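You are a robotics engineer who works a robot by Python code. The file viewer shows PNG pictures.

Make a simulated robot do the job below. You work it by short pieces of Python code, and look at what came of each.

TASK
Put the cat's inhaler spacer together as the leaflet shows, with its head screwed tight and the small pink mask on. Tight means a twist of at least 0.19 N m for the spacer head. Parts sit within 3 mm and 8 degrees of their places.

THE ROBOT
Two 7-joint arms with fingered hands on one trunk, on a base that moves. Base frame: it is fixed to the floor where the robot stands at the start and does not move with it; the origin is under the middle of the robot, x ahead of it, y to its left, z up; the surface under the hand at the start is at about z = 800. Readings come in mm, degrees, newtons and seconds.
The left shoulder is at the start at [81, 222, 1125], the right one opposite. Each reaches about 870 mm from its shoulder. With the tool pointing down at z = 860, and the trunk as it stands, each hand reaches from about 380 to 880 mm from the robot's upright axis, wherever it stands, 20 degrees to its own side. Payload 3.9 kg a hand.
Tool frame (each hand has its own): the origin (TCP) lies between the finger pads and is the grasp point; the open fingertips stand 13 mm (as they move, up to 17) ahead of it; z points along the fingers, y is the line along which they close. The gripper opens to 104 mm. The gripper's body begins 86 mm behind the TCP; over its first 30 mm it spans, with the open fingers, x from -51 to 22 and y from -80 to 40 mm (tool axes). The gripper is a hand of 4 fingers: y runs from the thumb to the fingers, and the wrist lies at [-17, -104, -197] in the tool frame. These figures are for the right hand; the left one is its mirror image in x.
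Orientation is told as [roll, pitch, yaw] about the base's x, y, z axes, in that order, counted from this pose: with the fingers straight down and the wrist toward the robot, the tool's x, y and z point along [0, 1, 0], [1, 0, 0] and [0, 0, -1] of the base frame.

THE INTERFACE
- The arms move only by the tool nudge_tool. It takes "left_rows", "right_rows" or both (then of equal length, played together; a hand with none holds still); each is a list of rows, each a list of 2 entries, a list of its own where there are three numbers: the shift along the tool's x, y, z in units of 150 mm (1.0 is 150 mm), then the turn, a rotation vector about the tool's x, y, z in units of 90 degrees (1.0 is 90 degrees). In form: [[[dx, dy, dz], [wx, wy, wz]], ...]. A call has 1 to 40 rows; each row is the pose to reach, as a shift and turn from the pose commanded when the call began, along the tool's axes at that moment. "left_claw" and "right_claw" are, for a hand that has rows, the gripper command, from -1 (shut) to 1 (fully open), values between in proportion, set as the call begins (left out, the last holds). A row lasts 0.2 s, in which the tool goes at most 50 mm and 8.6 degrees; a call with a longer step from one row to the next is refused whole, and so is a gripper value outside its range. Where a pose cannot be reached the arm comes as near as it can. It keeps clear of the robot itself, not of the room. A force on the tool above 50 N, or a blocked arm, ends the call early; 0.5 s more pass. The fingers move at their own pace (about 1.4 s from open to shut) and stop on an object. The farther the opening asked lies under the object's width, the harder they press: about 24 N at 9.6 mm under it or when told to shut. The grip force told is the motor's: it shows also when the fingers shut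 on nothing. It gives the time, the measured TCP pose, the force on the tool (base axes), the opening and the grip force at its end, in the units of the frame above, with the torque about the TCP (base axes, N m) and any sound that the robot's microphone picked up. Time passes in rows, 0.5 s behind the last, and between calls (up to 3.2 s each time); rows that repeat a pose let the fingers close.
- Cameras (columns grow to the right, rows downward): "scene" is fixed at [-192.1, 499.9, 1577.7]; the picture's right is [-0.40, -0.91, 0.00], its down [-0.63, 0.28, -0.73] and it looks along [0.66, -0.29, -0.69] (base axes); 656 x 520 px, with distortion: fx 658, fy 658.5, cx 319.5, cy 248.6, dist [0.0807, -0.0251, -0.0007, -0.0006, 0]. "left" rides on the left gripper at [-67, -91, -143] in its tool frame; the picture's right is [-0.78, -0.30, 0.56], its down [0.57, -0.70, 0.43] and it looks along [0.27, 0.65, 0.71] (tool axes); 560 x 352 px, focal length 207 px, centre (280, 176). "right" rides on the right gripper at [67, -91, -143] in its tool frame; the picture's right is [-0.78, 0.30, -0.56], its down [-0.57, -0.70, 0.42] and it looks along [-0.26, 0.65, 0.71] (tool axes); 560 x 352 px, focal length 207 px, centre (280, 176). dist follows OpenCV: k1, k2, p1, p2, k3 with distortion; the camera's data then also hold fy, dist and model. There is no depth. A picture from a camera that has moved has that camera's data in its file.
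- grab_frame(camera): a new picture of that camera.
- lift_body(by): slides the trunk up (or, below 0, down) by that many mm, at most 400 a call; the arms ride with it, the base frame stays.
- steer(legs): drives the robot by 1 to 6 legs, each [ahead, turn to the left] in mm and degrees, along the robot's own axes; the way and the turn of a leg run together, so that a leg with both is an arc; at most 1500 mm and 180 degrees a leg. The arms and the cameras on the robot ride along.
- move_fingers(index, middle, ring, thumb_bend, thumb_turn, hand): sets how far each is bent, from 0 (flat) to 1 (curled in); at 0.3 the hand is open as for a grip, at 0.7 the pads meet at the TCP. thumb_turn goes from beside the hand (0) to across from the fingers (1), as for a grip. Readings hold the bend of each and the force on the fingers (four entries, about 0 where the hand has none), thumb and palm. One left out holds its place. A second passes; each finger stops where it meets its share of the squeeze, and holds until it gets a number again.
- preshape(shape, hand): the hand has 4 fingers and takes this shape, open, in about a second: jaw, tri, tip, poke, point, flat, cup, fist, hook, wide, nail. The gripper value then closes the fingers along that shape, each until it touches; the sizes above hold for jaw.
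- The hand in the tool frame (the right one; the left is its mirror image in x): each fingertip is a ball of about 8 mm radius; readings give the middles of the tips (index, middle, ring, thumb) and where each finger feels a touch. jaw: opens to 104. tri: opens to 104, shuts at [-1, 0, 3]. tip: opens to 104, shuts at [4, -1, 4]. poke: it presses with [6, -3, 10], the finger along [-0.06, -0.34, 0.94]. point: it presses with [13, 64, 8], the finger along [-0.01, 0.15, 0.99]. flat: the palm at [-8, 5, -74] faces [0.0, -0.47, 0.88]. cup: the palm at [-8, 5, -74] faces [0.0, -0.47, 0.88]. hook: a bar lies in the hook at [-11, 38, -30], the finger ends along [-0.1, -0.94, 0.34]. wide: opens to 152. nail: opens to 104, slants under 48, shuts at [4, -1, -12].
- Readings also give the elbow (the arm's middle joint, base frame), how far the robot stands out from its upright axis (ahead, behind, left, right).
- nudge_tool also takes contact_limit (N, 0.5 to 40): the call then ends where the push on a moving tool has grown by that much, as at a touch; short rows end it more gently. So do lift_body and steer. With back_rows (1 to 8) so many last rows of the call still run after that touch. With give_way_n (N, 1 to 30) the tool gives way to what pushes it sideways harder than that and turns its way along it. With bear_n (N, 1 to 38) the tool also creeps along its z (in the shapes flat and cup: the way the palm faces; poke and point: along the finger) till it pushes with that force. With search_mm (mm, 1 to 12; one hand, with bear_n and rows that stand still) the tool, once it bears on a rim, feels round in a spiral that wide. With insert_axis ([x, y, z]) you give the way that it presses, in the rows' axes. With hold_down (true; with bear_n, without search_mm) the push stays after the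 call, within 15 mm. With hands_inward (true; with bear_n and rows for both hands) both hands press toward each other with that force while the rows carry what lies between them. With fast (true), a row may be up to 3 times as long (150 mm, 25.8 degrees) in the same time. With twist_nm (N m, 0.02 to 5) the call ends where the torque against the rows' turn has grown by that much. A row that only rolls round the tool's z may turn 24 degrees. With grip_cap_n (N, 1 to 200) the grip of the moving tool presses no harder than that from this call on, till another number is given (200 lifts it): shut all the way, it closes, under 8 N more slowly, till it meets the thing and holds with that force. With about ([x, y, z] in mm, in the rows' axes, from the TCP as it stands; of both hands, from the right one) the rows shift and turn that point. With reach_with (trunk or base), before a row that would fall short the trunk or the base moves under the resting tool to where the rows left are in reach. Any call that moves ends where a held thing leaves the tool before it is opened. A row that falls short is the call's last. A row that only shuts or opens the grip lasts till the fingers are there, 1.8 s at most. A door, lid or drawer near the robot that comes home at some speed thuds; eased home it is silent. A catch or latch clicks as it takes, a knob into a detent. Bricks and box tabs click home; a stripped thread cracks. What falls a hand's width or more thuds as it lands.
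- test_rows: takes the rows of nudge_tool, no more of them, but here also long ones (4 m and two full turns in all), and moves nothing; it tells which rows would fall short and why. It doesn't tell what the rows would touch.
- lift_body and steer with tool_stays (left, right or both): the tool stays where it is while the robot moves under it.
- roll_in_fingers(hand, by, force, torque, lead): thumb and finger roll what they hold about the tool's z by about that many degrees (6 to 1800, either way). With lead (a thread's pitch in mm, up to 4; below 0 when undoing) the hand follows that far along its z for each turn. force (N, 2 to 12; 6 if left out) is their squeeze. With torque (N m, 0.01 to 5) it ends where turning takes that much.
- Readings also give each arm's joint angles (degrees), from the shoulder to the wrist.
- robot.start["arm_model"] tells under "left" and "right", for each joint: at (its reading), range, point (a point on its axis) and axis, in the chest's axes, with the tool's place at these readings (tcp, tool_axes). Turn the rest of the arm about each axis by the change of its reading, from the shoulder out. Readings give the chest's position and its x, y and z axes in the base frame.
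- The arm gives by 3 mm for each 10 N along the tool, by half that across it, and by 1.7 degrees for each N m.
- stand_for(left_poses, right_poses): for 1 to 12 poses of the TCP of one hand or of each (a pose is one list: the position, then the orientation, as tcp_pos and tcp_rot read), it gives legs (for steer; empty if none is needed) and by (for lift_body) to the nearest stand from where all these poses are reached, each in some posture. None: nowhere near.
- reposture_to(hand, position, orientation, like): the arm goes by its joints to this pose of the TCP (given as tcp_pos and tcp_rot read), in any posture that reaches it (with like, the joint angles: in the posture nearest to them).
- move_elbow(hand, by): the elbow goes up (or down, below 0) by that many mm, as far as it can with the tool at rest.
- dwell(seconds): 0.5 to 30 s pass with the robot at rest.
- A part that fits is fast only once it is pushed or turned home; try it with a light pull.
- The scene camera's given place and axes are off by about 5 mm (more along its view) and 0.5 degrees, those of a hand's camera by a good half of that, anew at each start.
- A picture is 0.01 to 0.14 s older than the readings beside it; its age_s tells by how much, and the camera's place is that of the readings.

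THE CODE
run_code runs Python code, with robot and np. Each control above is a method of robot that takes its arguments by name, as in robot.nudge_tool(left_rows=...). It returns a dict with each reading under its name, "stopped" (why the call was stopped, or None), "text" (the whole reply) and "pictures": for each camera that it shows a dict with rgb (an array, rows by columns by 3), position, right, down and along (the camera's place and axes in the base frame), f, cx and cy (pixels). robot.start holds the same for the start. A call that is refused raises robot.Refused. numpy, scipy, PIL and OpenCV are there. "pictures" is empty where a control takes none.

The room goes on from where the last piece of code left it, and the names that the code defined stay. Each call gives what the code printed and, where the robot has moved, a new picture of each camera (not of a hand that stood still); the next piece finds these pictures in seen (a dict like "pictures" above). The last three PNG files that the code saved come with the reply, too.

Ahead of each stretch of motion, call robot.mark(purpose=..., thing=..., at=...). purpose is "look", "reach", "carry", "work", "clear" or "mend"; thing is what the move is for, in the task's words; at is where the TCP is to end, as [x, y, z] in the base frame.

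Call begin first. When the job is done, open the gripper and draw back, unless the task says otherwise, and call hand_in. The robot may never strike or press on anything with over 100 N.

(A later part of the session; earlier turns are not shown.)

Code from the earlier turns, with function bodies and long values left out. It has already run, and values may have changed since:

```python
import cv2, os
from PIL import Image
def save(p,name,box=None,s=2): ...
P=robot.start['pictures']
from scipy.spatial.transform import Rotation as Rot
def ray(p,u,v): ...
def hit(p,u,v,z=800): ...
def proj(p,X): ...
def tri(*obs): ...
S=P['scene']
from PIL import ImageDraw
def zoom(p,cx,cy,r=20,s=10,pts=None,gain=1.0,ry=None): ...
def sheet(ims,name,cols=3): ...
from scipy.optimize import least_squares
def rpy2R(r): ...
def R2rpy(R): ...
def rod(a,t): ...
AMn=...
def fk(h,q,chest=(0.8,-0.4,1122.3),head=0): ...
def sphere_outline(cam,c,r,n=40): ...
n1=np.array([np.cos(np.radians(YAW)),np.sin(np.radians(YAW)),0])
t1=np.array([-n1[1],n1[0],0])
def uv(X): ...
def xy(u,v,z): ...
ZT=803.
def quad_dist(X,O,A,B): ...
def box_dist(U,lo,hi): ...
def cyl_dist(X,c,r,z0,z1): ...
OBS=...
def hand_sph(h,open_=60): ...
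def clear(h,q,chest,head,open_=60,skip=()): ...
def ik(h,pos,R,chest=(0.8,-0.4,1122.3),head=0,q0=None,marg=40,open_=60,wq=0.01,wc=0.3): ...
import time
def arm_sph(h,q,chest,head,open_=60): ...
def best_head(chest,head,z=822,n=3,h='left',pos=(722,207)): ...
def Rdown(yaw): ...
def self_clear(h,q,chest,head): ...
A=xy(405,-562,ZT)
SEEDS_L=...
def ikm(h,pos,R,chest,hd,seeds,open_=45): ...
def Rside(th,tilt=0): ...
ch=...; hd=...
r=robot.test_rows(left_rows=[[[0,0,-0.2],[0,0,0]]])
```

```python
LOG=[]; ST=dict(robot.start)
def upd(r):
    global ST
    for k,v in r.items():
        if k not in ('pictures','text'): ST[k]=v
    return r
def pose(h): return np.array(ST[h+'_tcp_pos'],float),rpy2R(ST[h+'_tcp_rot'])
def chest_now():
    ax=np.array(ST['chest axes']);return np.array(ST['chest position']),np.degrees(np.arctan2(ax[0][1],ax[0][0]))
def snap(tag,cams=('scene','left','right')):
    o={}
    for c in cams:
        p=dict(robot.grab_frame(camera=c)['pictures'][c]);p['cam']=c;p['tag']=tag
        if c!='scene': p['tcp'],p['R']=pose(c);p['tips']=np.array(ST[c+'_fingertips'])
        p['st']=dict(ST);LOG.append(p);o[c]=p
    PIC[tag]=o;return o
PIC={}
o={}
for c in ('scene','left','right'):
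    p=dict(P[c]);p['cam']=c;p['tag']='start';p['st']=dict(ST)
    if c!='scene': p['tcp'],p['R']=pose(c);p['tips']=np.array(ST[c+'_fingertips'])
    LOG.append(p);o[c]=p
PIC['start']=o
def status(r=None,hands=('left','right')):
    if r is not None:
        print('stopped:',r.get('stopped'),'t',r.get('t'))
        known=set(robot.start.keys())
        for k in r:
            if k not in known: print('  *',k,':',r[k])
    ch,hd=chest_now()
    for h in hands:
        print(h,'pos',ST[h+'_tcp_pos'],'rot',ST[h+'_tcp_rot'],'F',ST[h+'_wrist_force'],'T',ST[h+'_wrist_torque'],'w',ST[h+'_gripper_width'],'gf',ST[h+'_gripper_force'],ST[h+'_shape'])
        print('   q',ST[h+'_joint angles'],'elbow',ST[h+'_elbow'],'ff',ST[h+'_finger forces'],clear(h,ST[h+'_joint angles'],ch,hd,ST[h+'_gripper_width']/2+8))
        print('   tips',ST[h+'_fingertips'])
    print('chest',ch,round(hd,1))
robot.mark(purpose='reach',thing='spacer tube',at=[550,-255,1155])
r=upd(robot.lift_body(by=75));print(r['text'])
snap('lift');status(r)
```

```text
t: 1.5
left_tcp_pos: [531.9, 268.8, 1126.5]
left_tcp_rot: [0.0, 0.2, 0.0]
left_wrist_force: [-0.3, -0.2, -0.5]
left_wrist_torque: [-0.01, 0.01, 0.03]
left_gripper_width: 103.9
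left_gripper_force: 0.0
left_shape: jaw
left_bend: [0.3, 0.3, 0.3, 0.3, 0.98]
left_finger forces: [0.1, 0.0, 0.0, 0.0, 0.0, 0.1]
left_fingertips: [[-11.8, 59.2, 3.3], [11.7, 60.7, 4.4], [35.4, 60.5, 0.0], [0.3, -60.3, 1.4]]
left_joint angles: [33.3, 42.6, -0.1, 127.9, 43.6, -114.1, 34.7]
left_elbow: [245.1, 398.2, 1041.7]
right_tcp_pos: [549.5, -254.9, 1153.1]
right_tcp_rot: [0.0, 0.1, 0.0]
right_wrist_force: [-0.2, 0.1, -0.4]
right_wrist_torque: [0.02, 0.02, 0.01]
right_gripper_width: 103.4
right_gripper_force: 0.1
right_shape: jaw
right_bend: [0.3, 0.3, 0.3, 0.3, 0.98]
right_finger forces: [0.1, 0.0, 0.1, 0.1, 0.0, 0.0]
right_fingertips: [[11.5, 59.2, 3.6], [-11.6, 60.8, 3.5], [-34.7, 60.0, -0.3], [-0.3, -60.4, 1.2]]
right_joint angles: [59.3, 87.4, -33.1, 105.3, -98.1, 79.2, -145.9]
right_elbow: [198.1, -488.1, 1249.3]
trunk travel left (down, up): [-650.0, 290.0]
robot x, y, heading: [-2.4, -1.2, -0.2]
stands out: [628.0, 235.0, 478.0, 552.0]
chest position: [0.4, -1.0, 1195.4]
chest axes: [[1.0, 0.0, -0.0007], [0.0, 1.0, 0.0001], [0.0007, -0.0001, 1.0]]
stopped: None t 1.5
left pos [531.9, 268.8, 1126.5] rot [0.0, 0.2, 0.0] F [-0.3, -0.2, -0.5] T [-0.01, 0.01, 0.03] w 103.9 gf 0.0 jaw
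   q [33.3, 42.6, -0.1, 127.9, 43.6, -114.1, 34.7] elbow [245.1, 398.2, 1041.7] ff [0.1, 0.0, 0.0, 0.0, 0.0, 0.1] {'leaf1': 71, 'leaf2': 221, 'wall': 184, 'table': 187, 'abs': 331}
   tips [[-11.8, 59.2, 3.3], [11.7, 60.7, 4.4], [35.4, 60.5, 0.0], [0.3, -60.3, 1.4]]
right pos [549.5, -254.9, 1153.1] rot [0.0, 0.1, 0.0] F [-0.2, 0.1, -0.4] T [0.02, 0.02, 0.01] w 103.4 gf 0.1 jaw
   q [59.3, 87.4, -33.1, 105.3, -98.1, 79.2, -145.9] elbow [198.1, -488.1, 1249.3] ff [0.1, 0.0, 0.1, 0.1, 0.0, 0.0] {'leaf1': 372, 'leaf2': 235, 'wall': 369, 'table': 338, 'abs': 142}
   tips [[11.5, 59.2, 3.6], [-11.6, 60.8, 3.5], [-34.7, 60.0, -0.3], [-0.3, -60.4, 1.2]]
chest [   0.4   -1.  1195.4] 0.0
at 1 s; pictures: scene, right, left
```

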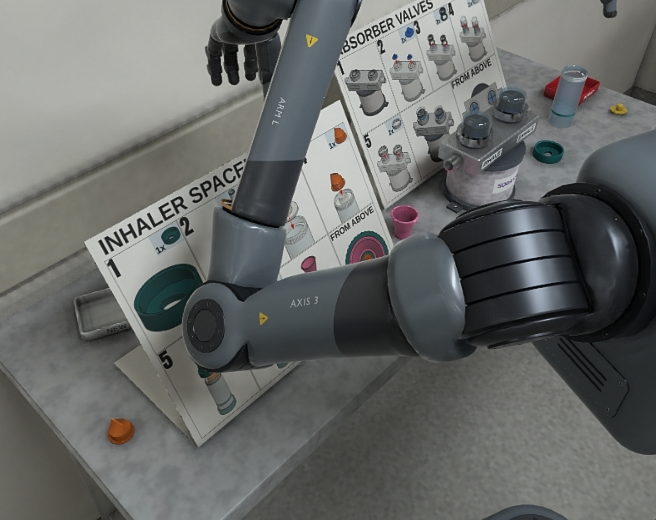

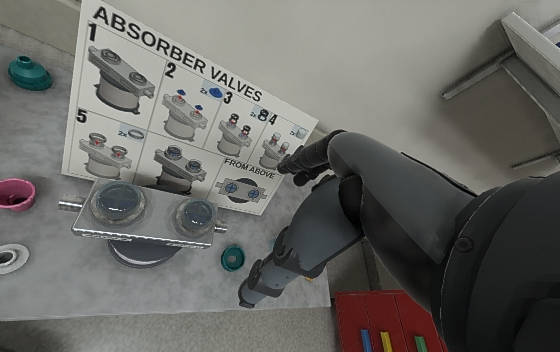

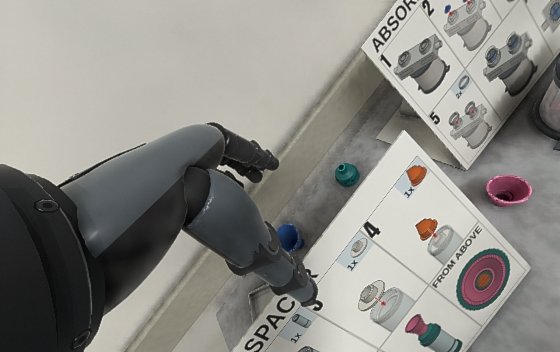

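```python
robot.mark(purpose='reach',thing='spacer tube',at=[440,-447,1153])
r=upd(robot.steer(legs=[[22,-22]]));print(r['text'])
o=snap('steer');status(r)
save(o['scene'],'a.png',(60,90,440,460),3.3)
```

```text
t: 3.5
left_tcp_pos: [613.2, 48.2, 1126.5]
left_tcp_rot: [0.0, 0.1, -21.8]
left_wrist_force: [0.2, -0.2, -0.3]
left_wrist_torque: [-0.03, 0.01, 0.02]
left_gripper_width: 103.9
left_gripper_force: 0.1
left_shape: jaw
left_bend: [0.3, 0.3, 0.3, 0.3, 0.98]
left_finger forces: [0.1, 0.0, 0.1, 0.0, 0.0, 0.0]
left_fingertips: [[-11.8, 59.2, 3.3], [11.7, 60.7, 4.4], [35.4, 60.5, 0.0], [0.3, -60.3, 1.4]]
left_joint angles: [33.4, 42.7, -0.1, 127.9, 43.6, -114.1, 34.7]
left_elbow: [400.8, 275.9, 1041.0]
right_tcp_pos: [437.7, -446.1, 1154.3]
right_tcp_rot: [0.1, -0.1, -21.8]
right_wrist_force: [-0.1, -0.4, 0.5]
right_wrist_torque: [0.0, 0.01, 0.01]
right_gripper_width: 103.4
right_gripper_force: 0.1
right_shape: jaw
right_bend: [0.3, 0.3, 0.3, 0.3, 0.98]
right_finger forces: [0.1, 0.1, 0.0, 0.0, 0.0, 0.0]
right_fingertips: [[11.5, 59.2, 3.6], [-11.6, 60.8, 3.5], [-34.7, 60.0, -0.3], [-0.3, -60.4, 1.2]]
right_joint angles: [59.4, 87.3, -33.1, 105.1, -98.1, 79.3, -146.0]
right_elbow: [27.5, -528.9, 1247.9]
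trunk travel left (down, up): [-648.0, 292.0]
robot x, y, heading: [21.6, -2.3, -22.2]
stands out: [628.0, 239.0, 477.0, 553.0]
chest position: [21.9, -4.2, 1194.4]
chest axes: [[0.9282, -0.3722, -0.0003], [0.3722, 0.9282, 0.0007], [0.0, -0.0007, 1.0]]
stopped: None t 3.5
left pos [613.2, 48.2, 1126.5] rot [0.0, 0.1, -21.8] F [0.2, -0.2, -0.3] T [-0.03, 0.01, 0.02] w 103.9 gf 0.1 jaw
   q [33.4, 42.7, -0.1, 127.9, 43.6, -114.1, 34.7] elbow [400.8, 275.9, 1041.0] ff [0.1, 0.0, 0.1, 0.0, 0.0, 0.0] {'leaf1': 32, 'leaf2': 74, 'wall': 188, 'table': 187, 'abs': 162}
   tips [[-11.8, 59.2, 3.3], [11.7, 60.7, 4.4], [35.4, 60.5, 0.0], [0.3, -60.3, 1.4]]
right pos [437.7, -446.1, 1154.3] rot [0.1, -0.1, -21.8] F [-0.1, -0.4, 0.5] T [0.0, 0.01, 0.01] w 103.4 gf 0.1 jaw
   q [59.4, 87.3, -33.1, 105.1, -98.1, 79.3, -146.0] elbow [27.5, -528.9, 1247.9] ff [0.1, 0.1, 0.0, 0.0, 0.0, 0.0] {'leaf1': 539, 'leaf2': 393, 'wall': 553, 'table': 340, 'abs': 251}
   tips [[11.5, 59.2, 3.6], [-11.6, 60.8, 3.5], [-34.7, 60.0, -0.3], [-0.3, -60.4, 1.2]]
chest [  21.9   -4.2 1194.4] -21.9
at 3 s; pictures: scene, right, left, a.png
```

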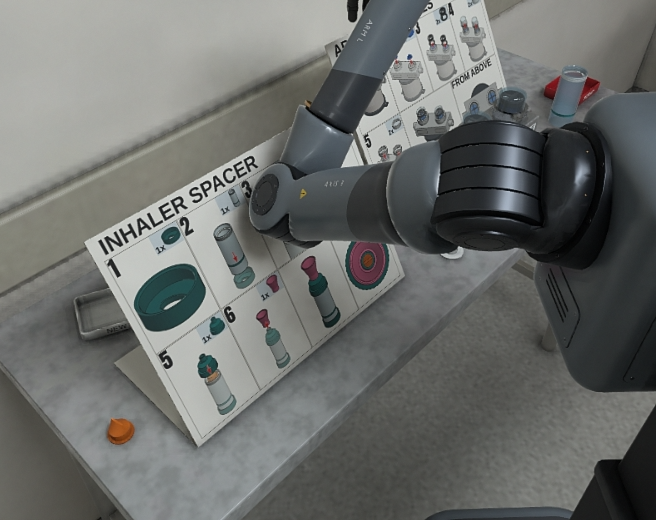

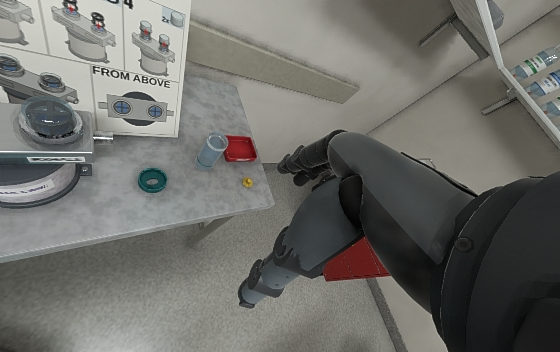

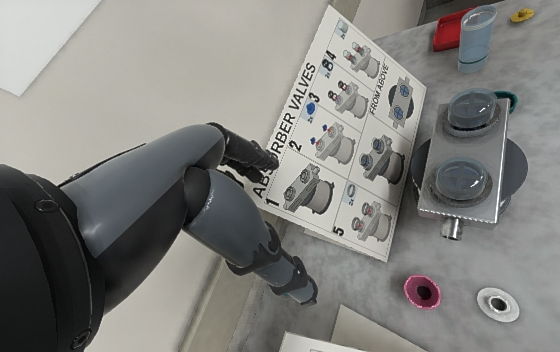

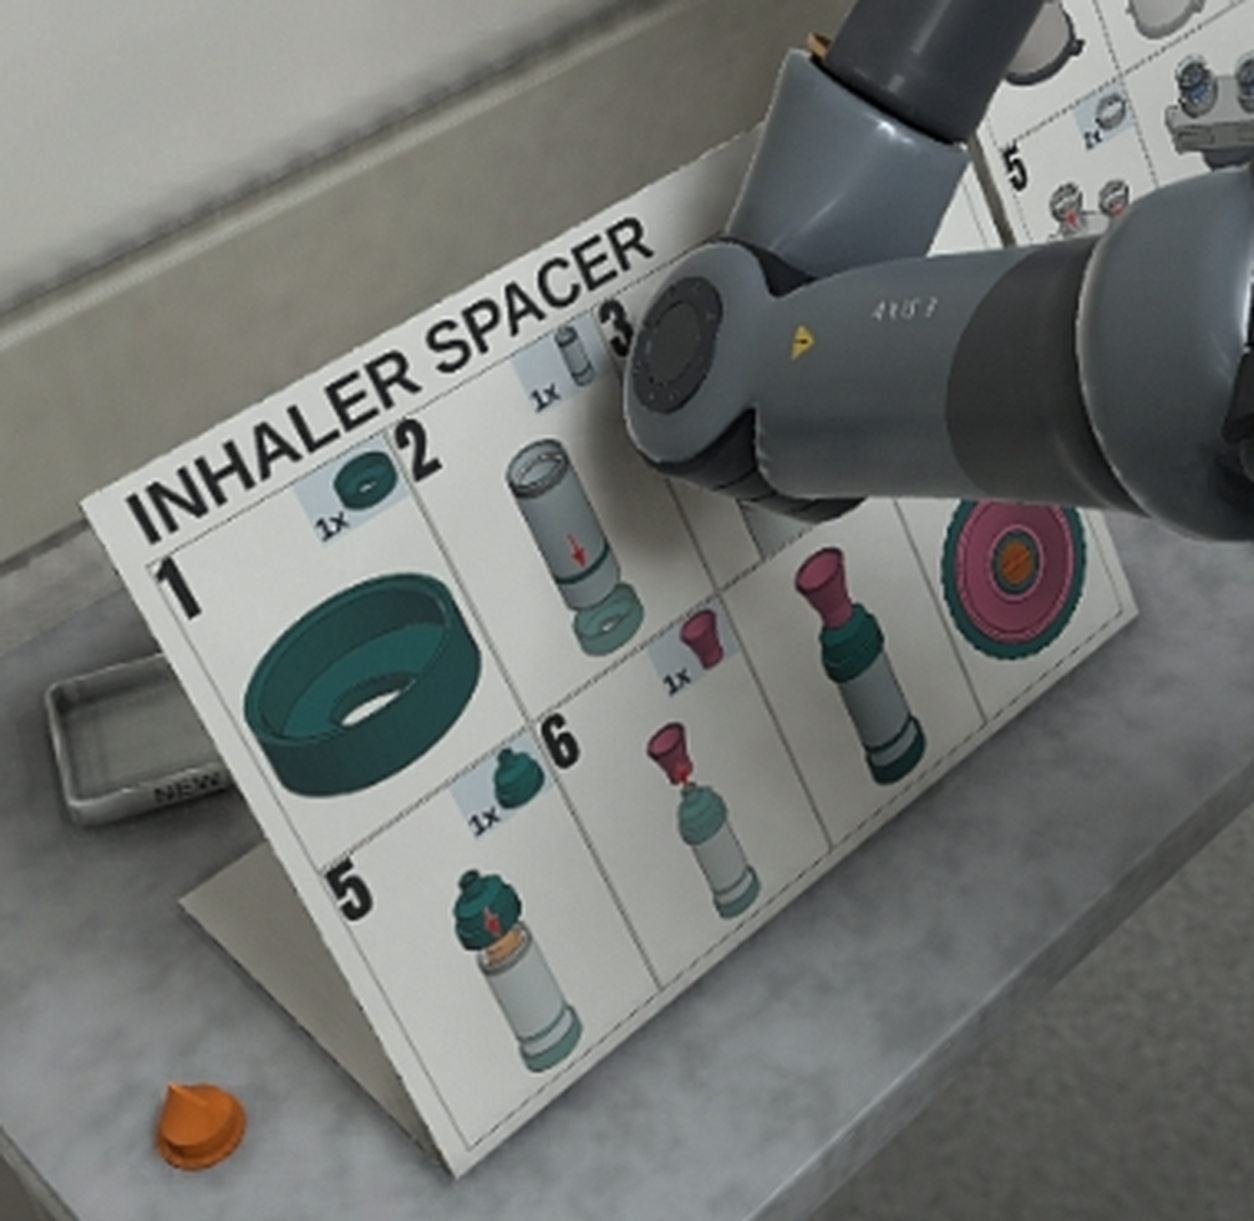

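```python
def leaf_frame(O,A_,B_):
    a=(A_-O)/np.linalg.norm(A_-O);b=B_-O;b=b-a*(b@a);b/=np.linalg.norm(b);return O,np.stack([a,b,np.cross(a,b)],1)
# origin bottom-left, a to the right, b up the sheet
LEAF={1:leaf_frame(xy(432,325,ZT),xy(435,-97,ZT),xy(583,326,1061)),2:leaf_frame(xy(557,-192,ZT),xy(557,-612,ZT),xy(707,-192,1061))}
def rectify(p,k,res=1.0,m=12):
    O,M=LEAF[k];a=np.arange(-m,420+m,res);b=np.arange(297+m,-m,-res)
    aa,bb=np.meshgrid(a,b);X=O+aa.reshape(-1,1)*M[:,0]+bb.reshape(-1,1)*M[:,1]
    U=proj(p,X).reshape(*aa.shape,2).astype(np.float32)
    U[(((X-p['position'])@p['along'])<20).reshape(aa.shape)]=-100
    return cv2.remap(p['rgb'],U[...,0],U[...,1],cv2.INTER_CUBIC)
sheet([Image.fromarray(rectify(p,2)) for p in LOG],'a.png')
sheet([Image.fromarray(rectify(p,1)) for p in LOG],'b.png')
Image.fromarray(rectify(PIC['steer']['scene'],1,0.3)).save('c.png')
```

```text
at 3 s; pictures: a.png, b.png, c.png
```

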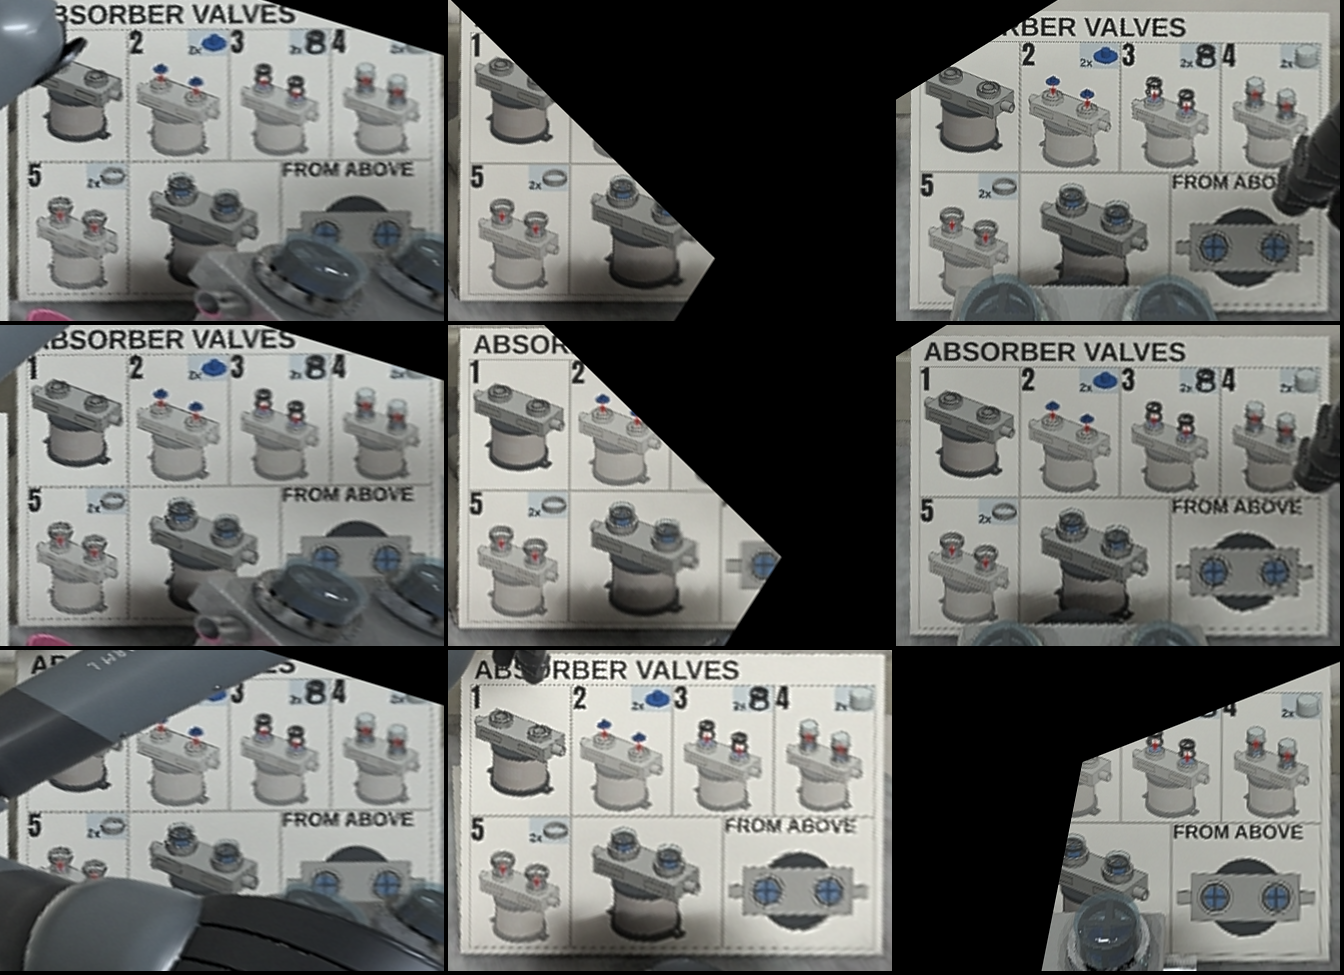

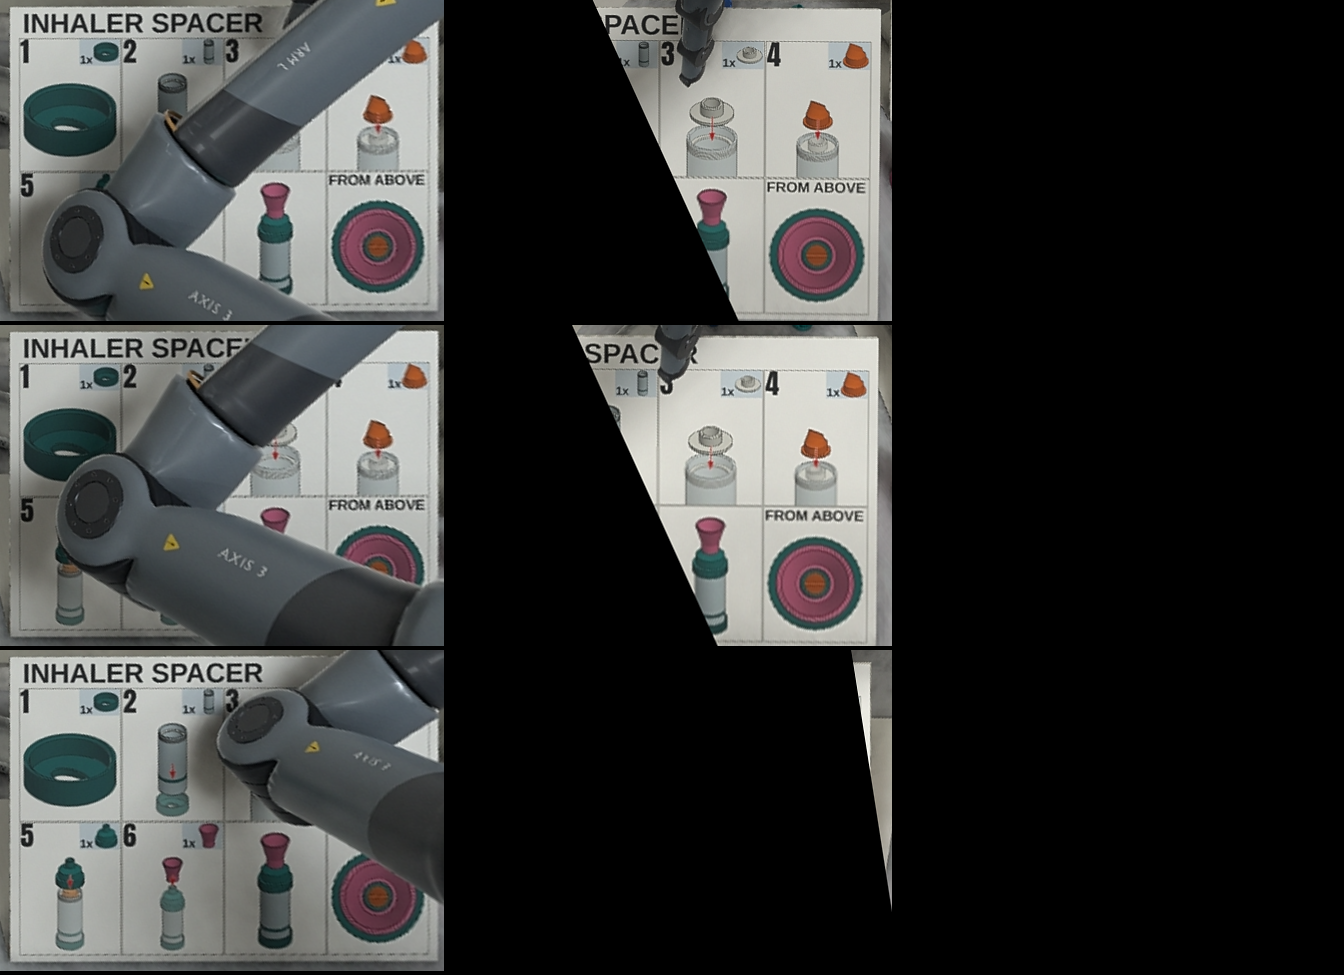

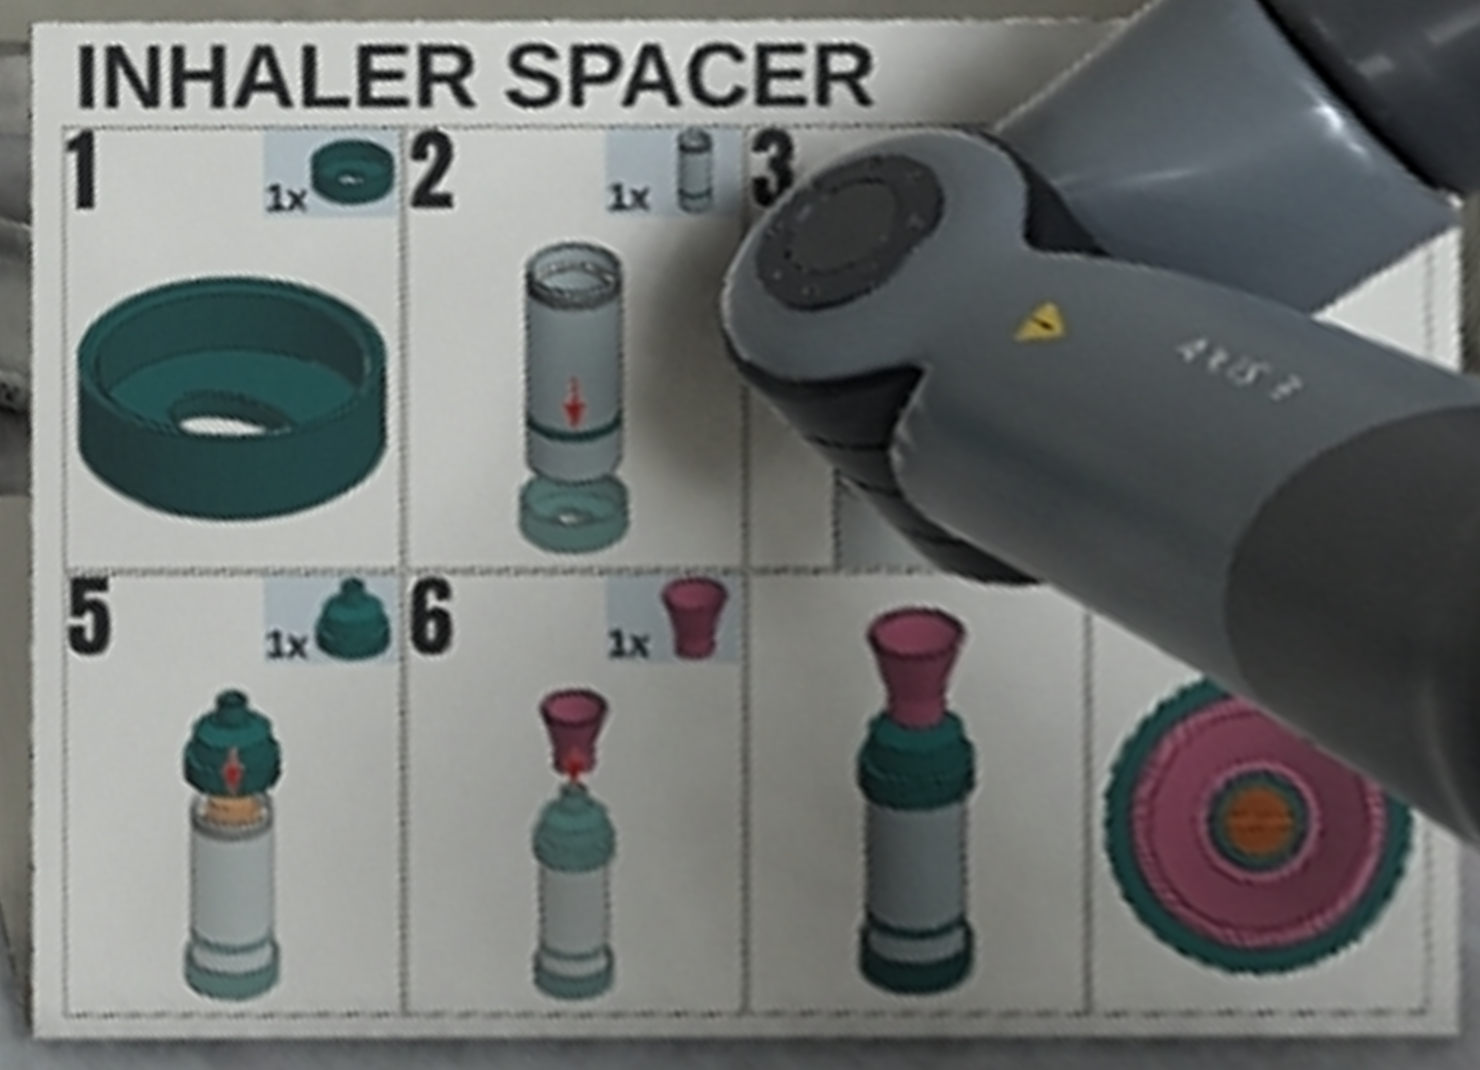

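```python
CAL={c:np.zeros(6) for c in ('scene','left','right')}
PN={}
def corr(p,c=None,n=None):
    c=CAL[p['cam']] if c is None else c
    if n is None: n=PN.get((p['tag'],p['cam']),np.zeros(6))
    M=np.stack([p['right'],p['down'],p['along']],1);U_,_,V_=np.linalg.svd(M);M=U_@V_
    d=c+n
    M2=M@Rot.from_rotvec(np.radians(d[3:])).as_matrix()
    q=dict(p);q['position']=p['position']+M@d[:3];q['right'],q['down'],q['along']=M2.T
    return q
def rays(p,UV):
    UV=np.atleast_2d(np.array(UV,float))
    if 'dist' in p:
        K=np.array([[p['f'],0,p['cx']],[0,p.get('fy',p['f']),p['cy']],[0,0,1]])
        n=cv2.undistortPoints(UV[:,None,:],K,np.array(p['dist']))[:,0]
    else: n=(UV-[p['cx'],p['cy']])/p['f']
    return p['along']+n[:,:1]*p['right']+n[:,1:]*p['down']
PLN={1:[*LEAF[1],(0,420,0,297)],2:[*LEAF[2],(0,420,0,297)],0:[xy(330,450,ZT),np.stack([-t1,n1,[0,0,1.]],1),(0,1300,0,530)]}
def rect2(p,k,res=1.0):
    O,M,(a0,a1,b0,b1)=PLN[k];a=np.arange(a0,a1,res);b=np.arange(b1,b0,-res)
    aa,bb=np.meshgrid(a,b);X=O+aa.reshape(-1,1)*M[:,0]+bb.reshape(-1,1)*M[:,1]
    U=proj(p,X).reshape(*aa.shape,2).astype(np.float32)
    D=X-p['position'];dep=(D@p['along']);U[(dep<0.3*np.linalg.norm(D,axis=1)).reshape(aa.shape)]=-100
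    if (p['position']-O)@M[:,2]<30: U[:]=-100
    g=cv2.cvtColor(p['rgb'],cv2.COLOR_RGB2GRAY).astype(np.float32)
    im=cv2.remap(g,U[...,0],U[...,1],cv2.INTER_CUBIC)
    H,W=g.shape;val=(U[...,0]>1)&(U[...,0]<W-2)&(U[...,1]>1)&(U[...,1]<H-2)
    return im,val,U
def match_pair(pa,pb,k,sr=14,hp=18,thr=0.85):
    ia,va,Ua=RC[(pa['tag'],pa['cam'],k)];ib,vb,Ub=RC[(pb['tag'],pb['cam'],k)]
    out=[]
    H,W=ia.shape
    for y in range(hp+sr,H-hp-sr,hp+6):
        for x in range(hp+sr,W-hp-sr,hp+6):
            if not(va[y-hp:y+hp+1,x-hp:x+hp+1].all() and vb[y-hp-4:y+hp+5,x-hp-4:x+hp+5].all()): continue
            T=ia[y-hp:y+hp+1,x-hp:x+hp+1]
            gx,gy=np.gradient(T);G=np.array([[(gx*gx).mean(),(gx*gy).mean()],[(gx*gy).mean(),(gy*gy).mean()]]);ev=np.linalg.eigvalsh(G)
            if ev[0]<(2 if k else 0.02) or ev[0]<0.2*ev[1]: continue
            if k==0 and (T.std()>6 ): continue
            Cc=cv2.matchTemplate(ib[y-hp-sr:y+hp+sr+1,x-hp-sr:x+hp+sr+1],T,cv2.TM_CCOEFF_NORMED)
            _,mx,_,(i,j)=cv2.minMaxLoc(Cc)
            if mx<thr or i in(0,2*sr) or j in(0,2*sr): continue
            dx=0.5*(Cc[j,i-1]-Cc[j,i+1])/(Cc[j,i-1]-2*mx+Cc[j,i+1]);dy=0.5*(Cc[j-1,i]-Cc[j+1,i])/(Cc[j-1,i]-2*mx+Cc[j+1,i])
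            ub=cv2.getRectSubPix(Ub[...,0].copy(),(1,1),(float(x+i-sr+dx),float(y+j-sr+dy)))[0,0],cv2.getRectSubPix(Ub[...,1].copy(),(1,1),(float(x+i-sr+dx),float(y+j-sr+dy)))[0,0]
            out.append([*Ua[y,x],*ub])
    return np.array(out)
def build_matches(pics,sr=14,planes=(1,2,0)):
    global RC;RC={}
    for p in pics:
        for k in planes:
            im,val,U=rect2(corr(p),k)
            im=cv2.GaussianBlur(im,(0,0),1.3 if k else 2.0)-cv2.GaussianBlur(im,(0,0),8 if k else 10)
            RC[(p['tag'],p['cam'],k)]=(im,val,U)
    MT=[]
    for i,pa in enumerate(pics):
        for j,pb in enumerate(pics):
            if j<=i or (pa['cam']=='scene' and pb['cam']=='scene'): continue
            for k in planes:
                m=match_pair(pa,pb,k,sr,18 if k else 26,0.85 if k else 0.8)
                if len(m)>=4: MT.append((i,j,k,m))
    return MT
def BA(pics,MT,sp=0.6,sa=0.08):
    cams=['scene','left','right'];hp=[i for i,p in enumerate(pics) if p['cam']!='scene']
    cnt=np.zeros(len(pics))
    for i,j,k,m in MT: cnt[i]+=1;cnt[j]+=1
    def unpack(x):
        cal={c:x[6*i:6*i+6] for i,c in enumerate(cams)};pl={}
        for n,k in enumerate((0,1,2)):
            O,M,ext=PLN[k];d=x[18+3*n:21+3*n];Cn=O+M[:,0]*ext[1]/2+M[:,1]*ext[3]/2
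            M2=M@Rot.from_rotvec(np.radians([d[1],d[2],0])).as_matrix();Cn=Cn+M[:,2]*d[0]
            pl[k]=(Cn-M2[:,0]*ext[1]/2-M2[:,1]*ext[3]/2,M2)
        pn={i:x[27+6*n:33+6*n] for n,i in enumerate(hp)}
        return cal,pl,pn
    def res(x,full=True):
        cal,pl,pn=unpack(x);Q=[corr(p,cal[p['cam']],pn.get(i,np.zeros(6))) for i,p in enumerate(pics)];e=[]
        for i,j,k,m in MT:
            O,M=pl[k];X=[]
            for q,U in ((Q[i],m[:,:2]),(Q[j],m[:,2:])):
                d=rays(q,U);X.append(q['position']+d*(((O-q['position'])@M[:,2])/(d@M[:,2]))[:,None])
            dd=((X[0]-X[1])@M[:,:2]).ravel()/(0.6 if k else 1.0)
            dd=np.sign(dd)*np.sqrt(np.log1p(dd*dd))
            e.append(dd*(min(1,np.sqrt(12/len(m))) if full else 1))
        if not full: return e
        e.append(x[:6]/[5,5,8,.5,.5,.5]);e.append(x[6:18]/([3,3,3,.3,.3,.3]*2))
        e.append(x[19:21]/0.01);e.append(x[[18,21,22,23,24,25,26]]/20)
        e.append(x[27:]/([sp]*3+[sa]*3)[0:6][0] if False else x[27:]/np.tile([sp]*3+[sa]*3,len(hp)))
        return np.concatenate(e)
    x0=np.concatenate([CAL[c] for c in cams]+[np.zeros(9)]+[PN.get((pics[i]['tag'],pics[i]['cam']),np.zeros(6)) for i in hp])
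    s=least_squares(res,x0,max_nfev=25)
    cal,pl,pn=unpack(s.x);sd=np.sqrt(np.diag(np.linalg.inv(s.jac.T@s.jac)))
    for i,c in enumerate(cams): CAL[c]=cal[c].copy();print(c,np.round(cal[c],2).tolist(),'sd',np.round(sd[6*i:6*i+6],2).tolist())
    for k in pl: PLN[k][0],PLN[k][1]=pl[k]
    for i in hp: PN[(pics[i]['tag'],pics[i]['cam'])]=pn[i].copy()
    e=res(s.x,False);print('rms',[round(float(np.sqrt(np.mean(np.concatenate([a for a,mt in zip(e,MT) if mt[2]==k]or[[0]])**2))),2) for k in (0,1,2)],'table z',round(PLN[0][0][2],1),'+-',round(sd[18],1))
    return s
pics=[p for p in LOG if not(p['cam']=='scene' and p['tag']=='lift')]
t0=time.time()
MT=build_matches(pics,16,(1,2));print([(i,j,k,len(m)) for i,j,k,m in MT],time.time()-t0)
s=BA(pics,MT);print(time.time()-t0)
MT=build_matches(pics,10);print([(i,j,k,len(m)) for i,j,k,m in MT if k==0])
s=BA(pics,MT);print(time.time()-t0)
print(PN)
```

```text
[(0, 1, 1, 19), (0, 1, 2, 31), (0, 2, 2, 107), (0, 3, 1, 23), (0, 3, 2, 58), (0, 4, 2, 116), (0, 6, 2, 116), (0, 7, 2, 35), (1, 2, 2, 24), (1, 3, 1, 37), (1, 3, 2, 30), (1, 4, 2, 30), (1, 5, 1, 6), (1, 5, 2, 14), (1, 6, 2, 30), (2, 3, 2, 54), (2, 4, 2, 122), (2, 5, 2, 73), (2, 6, 2, 121), (2, 7, 2, 44), (3, 4, 2, 58), (3, 5, 1, 9), (3, 5, 2, 29), (3, 6, 2, 58), (3, 7, 2, 7), (4, 5, 2, 79), (4, 6, 2, 130), (4, 7, 2, 50), (5, 6, 2, 82), (5, 7, 2, 35), (6, 7, 2, 47)] 4.067316293716431
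scene [-2.72, 1.55, 3.64, -0.3, -0.0, 0.34] sd [2.65, 2.73, 3.47, 0.14, 0.16, 0.14]
left [2.12, 1.99, 1.41, -0.1, 0.1, 0.02] sd [1.91, 1.76, 1.98, 0.16, 0.15, 0.14]
right [0.1, -1.68, -4.14, 0.09, 0.08, 0.05] sd [1.91, 1.83, 2.05, 0.16, 0.15, 0.14]
rms [0.0, 1.76, 0.28] table z 803.0 +- 20.0
11.477027654647827
[(0, 2, 0, 10), (0, 4, 0, 12), (0, 6, 0, 9), (0, 7, 0, 22), (2, 4, 0, 13), (2, 7, 0, 8), (4, 7, 0, 12), (6, 7, 0, 8)]
scene [-2.62, 2.7, 4.86, -0.21, 0.01, 0.34] sd [2.43, 2.15, 3.14, 0.08, 0.13, 0.12]
left [2.05, 1.84, 1.05, -0.07, 0.11, -0.0] sd [1.89, 1.72, 1.96, 0.12, 0.13, 0.13]
right [-0.09, -1.53, -4.65, 0.15, 0.15, 0.06] sd [1.88, 1.77, 1.97, 0.14, 0.12, 0.14]
rms [1.06, 0.43, 0.55] table z 800.1 +- 2.7
25.532200574874878
{('start', 'left'): array([ 0.5,  1.2, -0.4, -0. ,  0. , -0. ]), ('start', 'right'): array([ 0.1, -0.1,  0.3,  0.1,  0. , -0.1]), ('lift', 'left'): array([ 0.3, -0.6,  0.2,  0.1, -0. , -0. ]), ('lift', 'right'): array([ 0. , -0.2, -0.1, -0. ,  0. ,  0.1]), ('steer', 'left'): array([-0.7, -0.4,  0.2, -0. ,  0. ,  0. ]), ('steer', 'right'): array([-0.1,  0.3, -0.4, -0. , -0.1,  0. ])}
at 3 s; pictures: none, as the robot has not moved
```

```python
ZT=800.
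def circ(c,r,z=0,n=72,ax=None):
    t=np.linspace(0,2*np.pi,n,endpoint=False);c=np.array(c,float)
    if ax is None: M=np.eye(3)
    else:
        w=np.array(ax,float)/np.linalg.norm(ax);a=np.cross([0,1,0],w);a/=np.linalg.norm(a);M=np.stack([a,np.cross(w,a),w],1)
    return c+np.stack([r*np.cos(t),r*np.sin(t),np.full(n,float(z))],1)@M.T
def show(p,c,prof,size=420,rr=None,ax=None,gain=1.0,n=60):
    q=corr(p);G=[proj(q,circ(c,r,z,n,ax)) for r,z in prof];A_=np.vstack(G);ctr=(A_.min(0)+A_.max(0))/2
    r=int(rr or (A_.max(0)-A_.min(0)).max()*0.62+4);im=zoom(p,ctr[0],ctr[1],r,max(1,int(size/2/r)),G,gain)
    ImageDraw.Draw(im).text((30,im.height-14),p['tag']+' '+p['cam'],fill=(255,255,255));return im
ring=np.array([604,-337,ZT]);tube=np.array([694,-441,ZT])
V=[PIC['start']['scene'],PIC['start']['right'],PIC['lift']['right'],PIC['steer']['right']]
V2=[PIC['start']['scene'],PIC['steer']['right'],PIC['steer']['left']]
sheet([show(p,ring,[(28,0),(28,18)]) for p in V]+[show(p,tube,[(24,0),(24,110)]) for p in V2],'a.png',3)
```

```text
at 3 s; pictures: a.png
```

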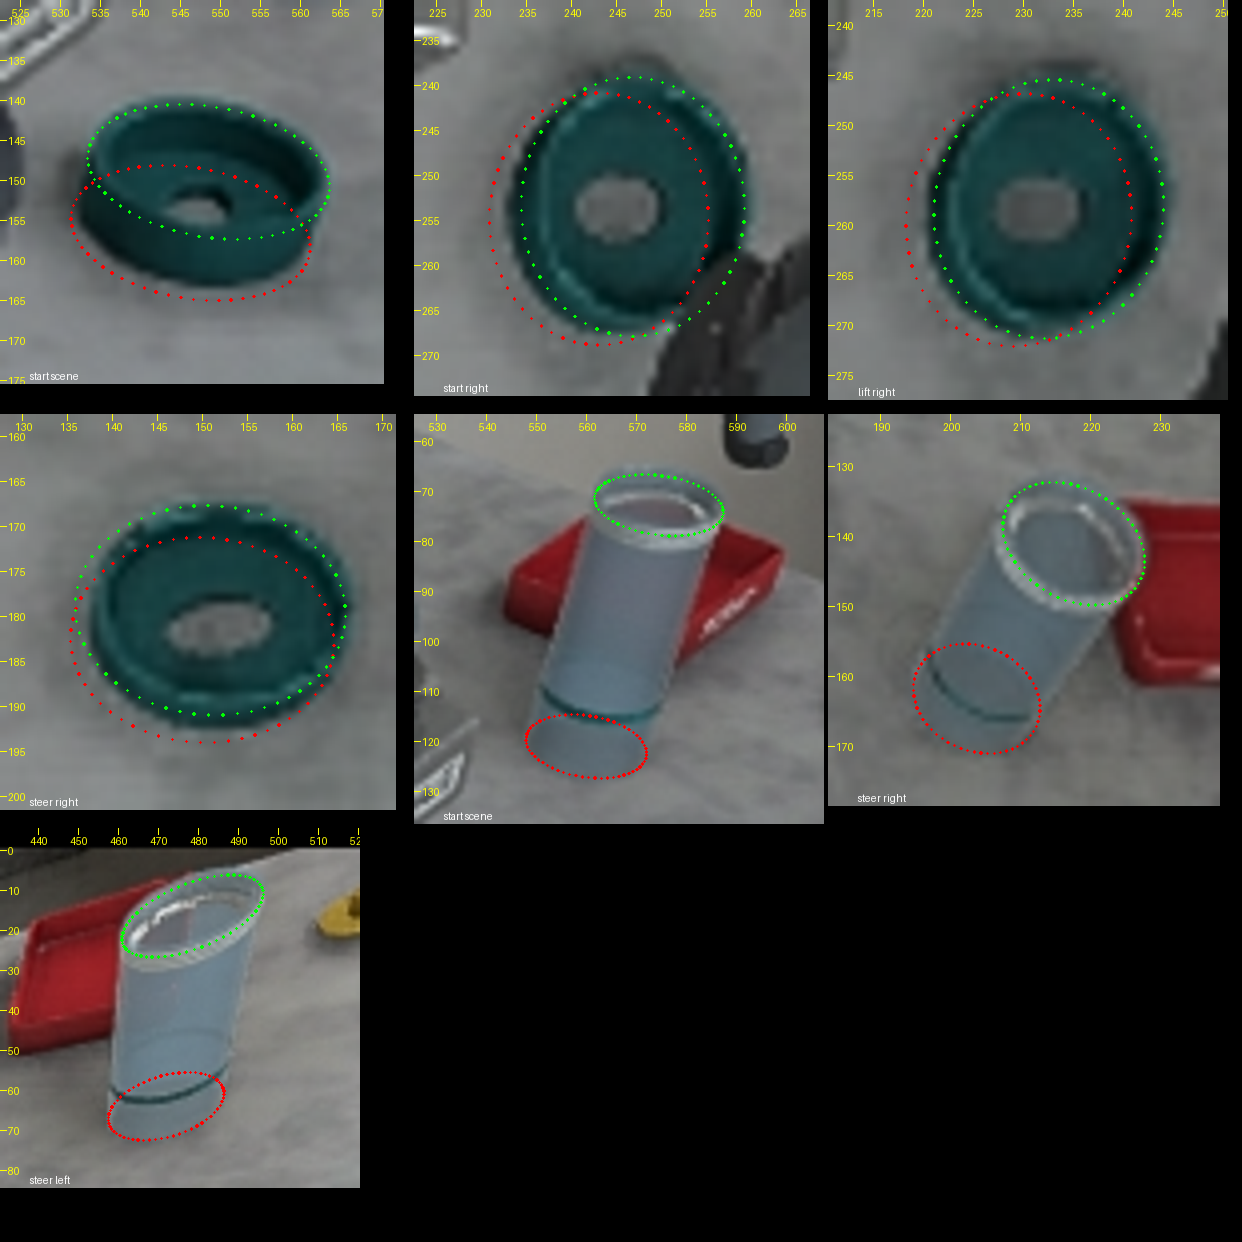

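```python
disc=np.array([449,-22,ZT]);mask=np.array([521,29,ZT]);head=np.array([722,207,ZT]);valve=np.array([330,548,ZT])
sheet([show(p,disc,[(21,2.5),(10,11)]) for p in (PIC['start']['scene'],PIC['lift']['right'],PIC['steer']['left'])]+
      [show(p,mask,[(13,0),(23,50)]) for p in (PIC['start']['scene'],PIC['lift']['left'],PIC['steer']['left'])]+
      [show(p,head,[(28,0),(28,14),(9,46)]) for p in (PIC['lift']['right'],PIC['lift']['left'])]+[show(PIC['start']['scene'],valve,[(17,0),(14,10)])],'a.png',3)
im=rectify(corr(PIC['start']['left']),1,0.15);Image.fromarray(im[300:1200,1450:2800]).save('b.png')
```

```text
at 3 s; pictures: a.png, b.png
```

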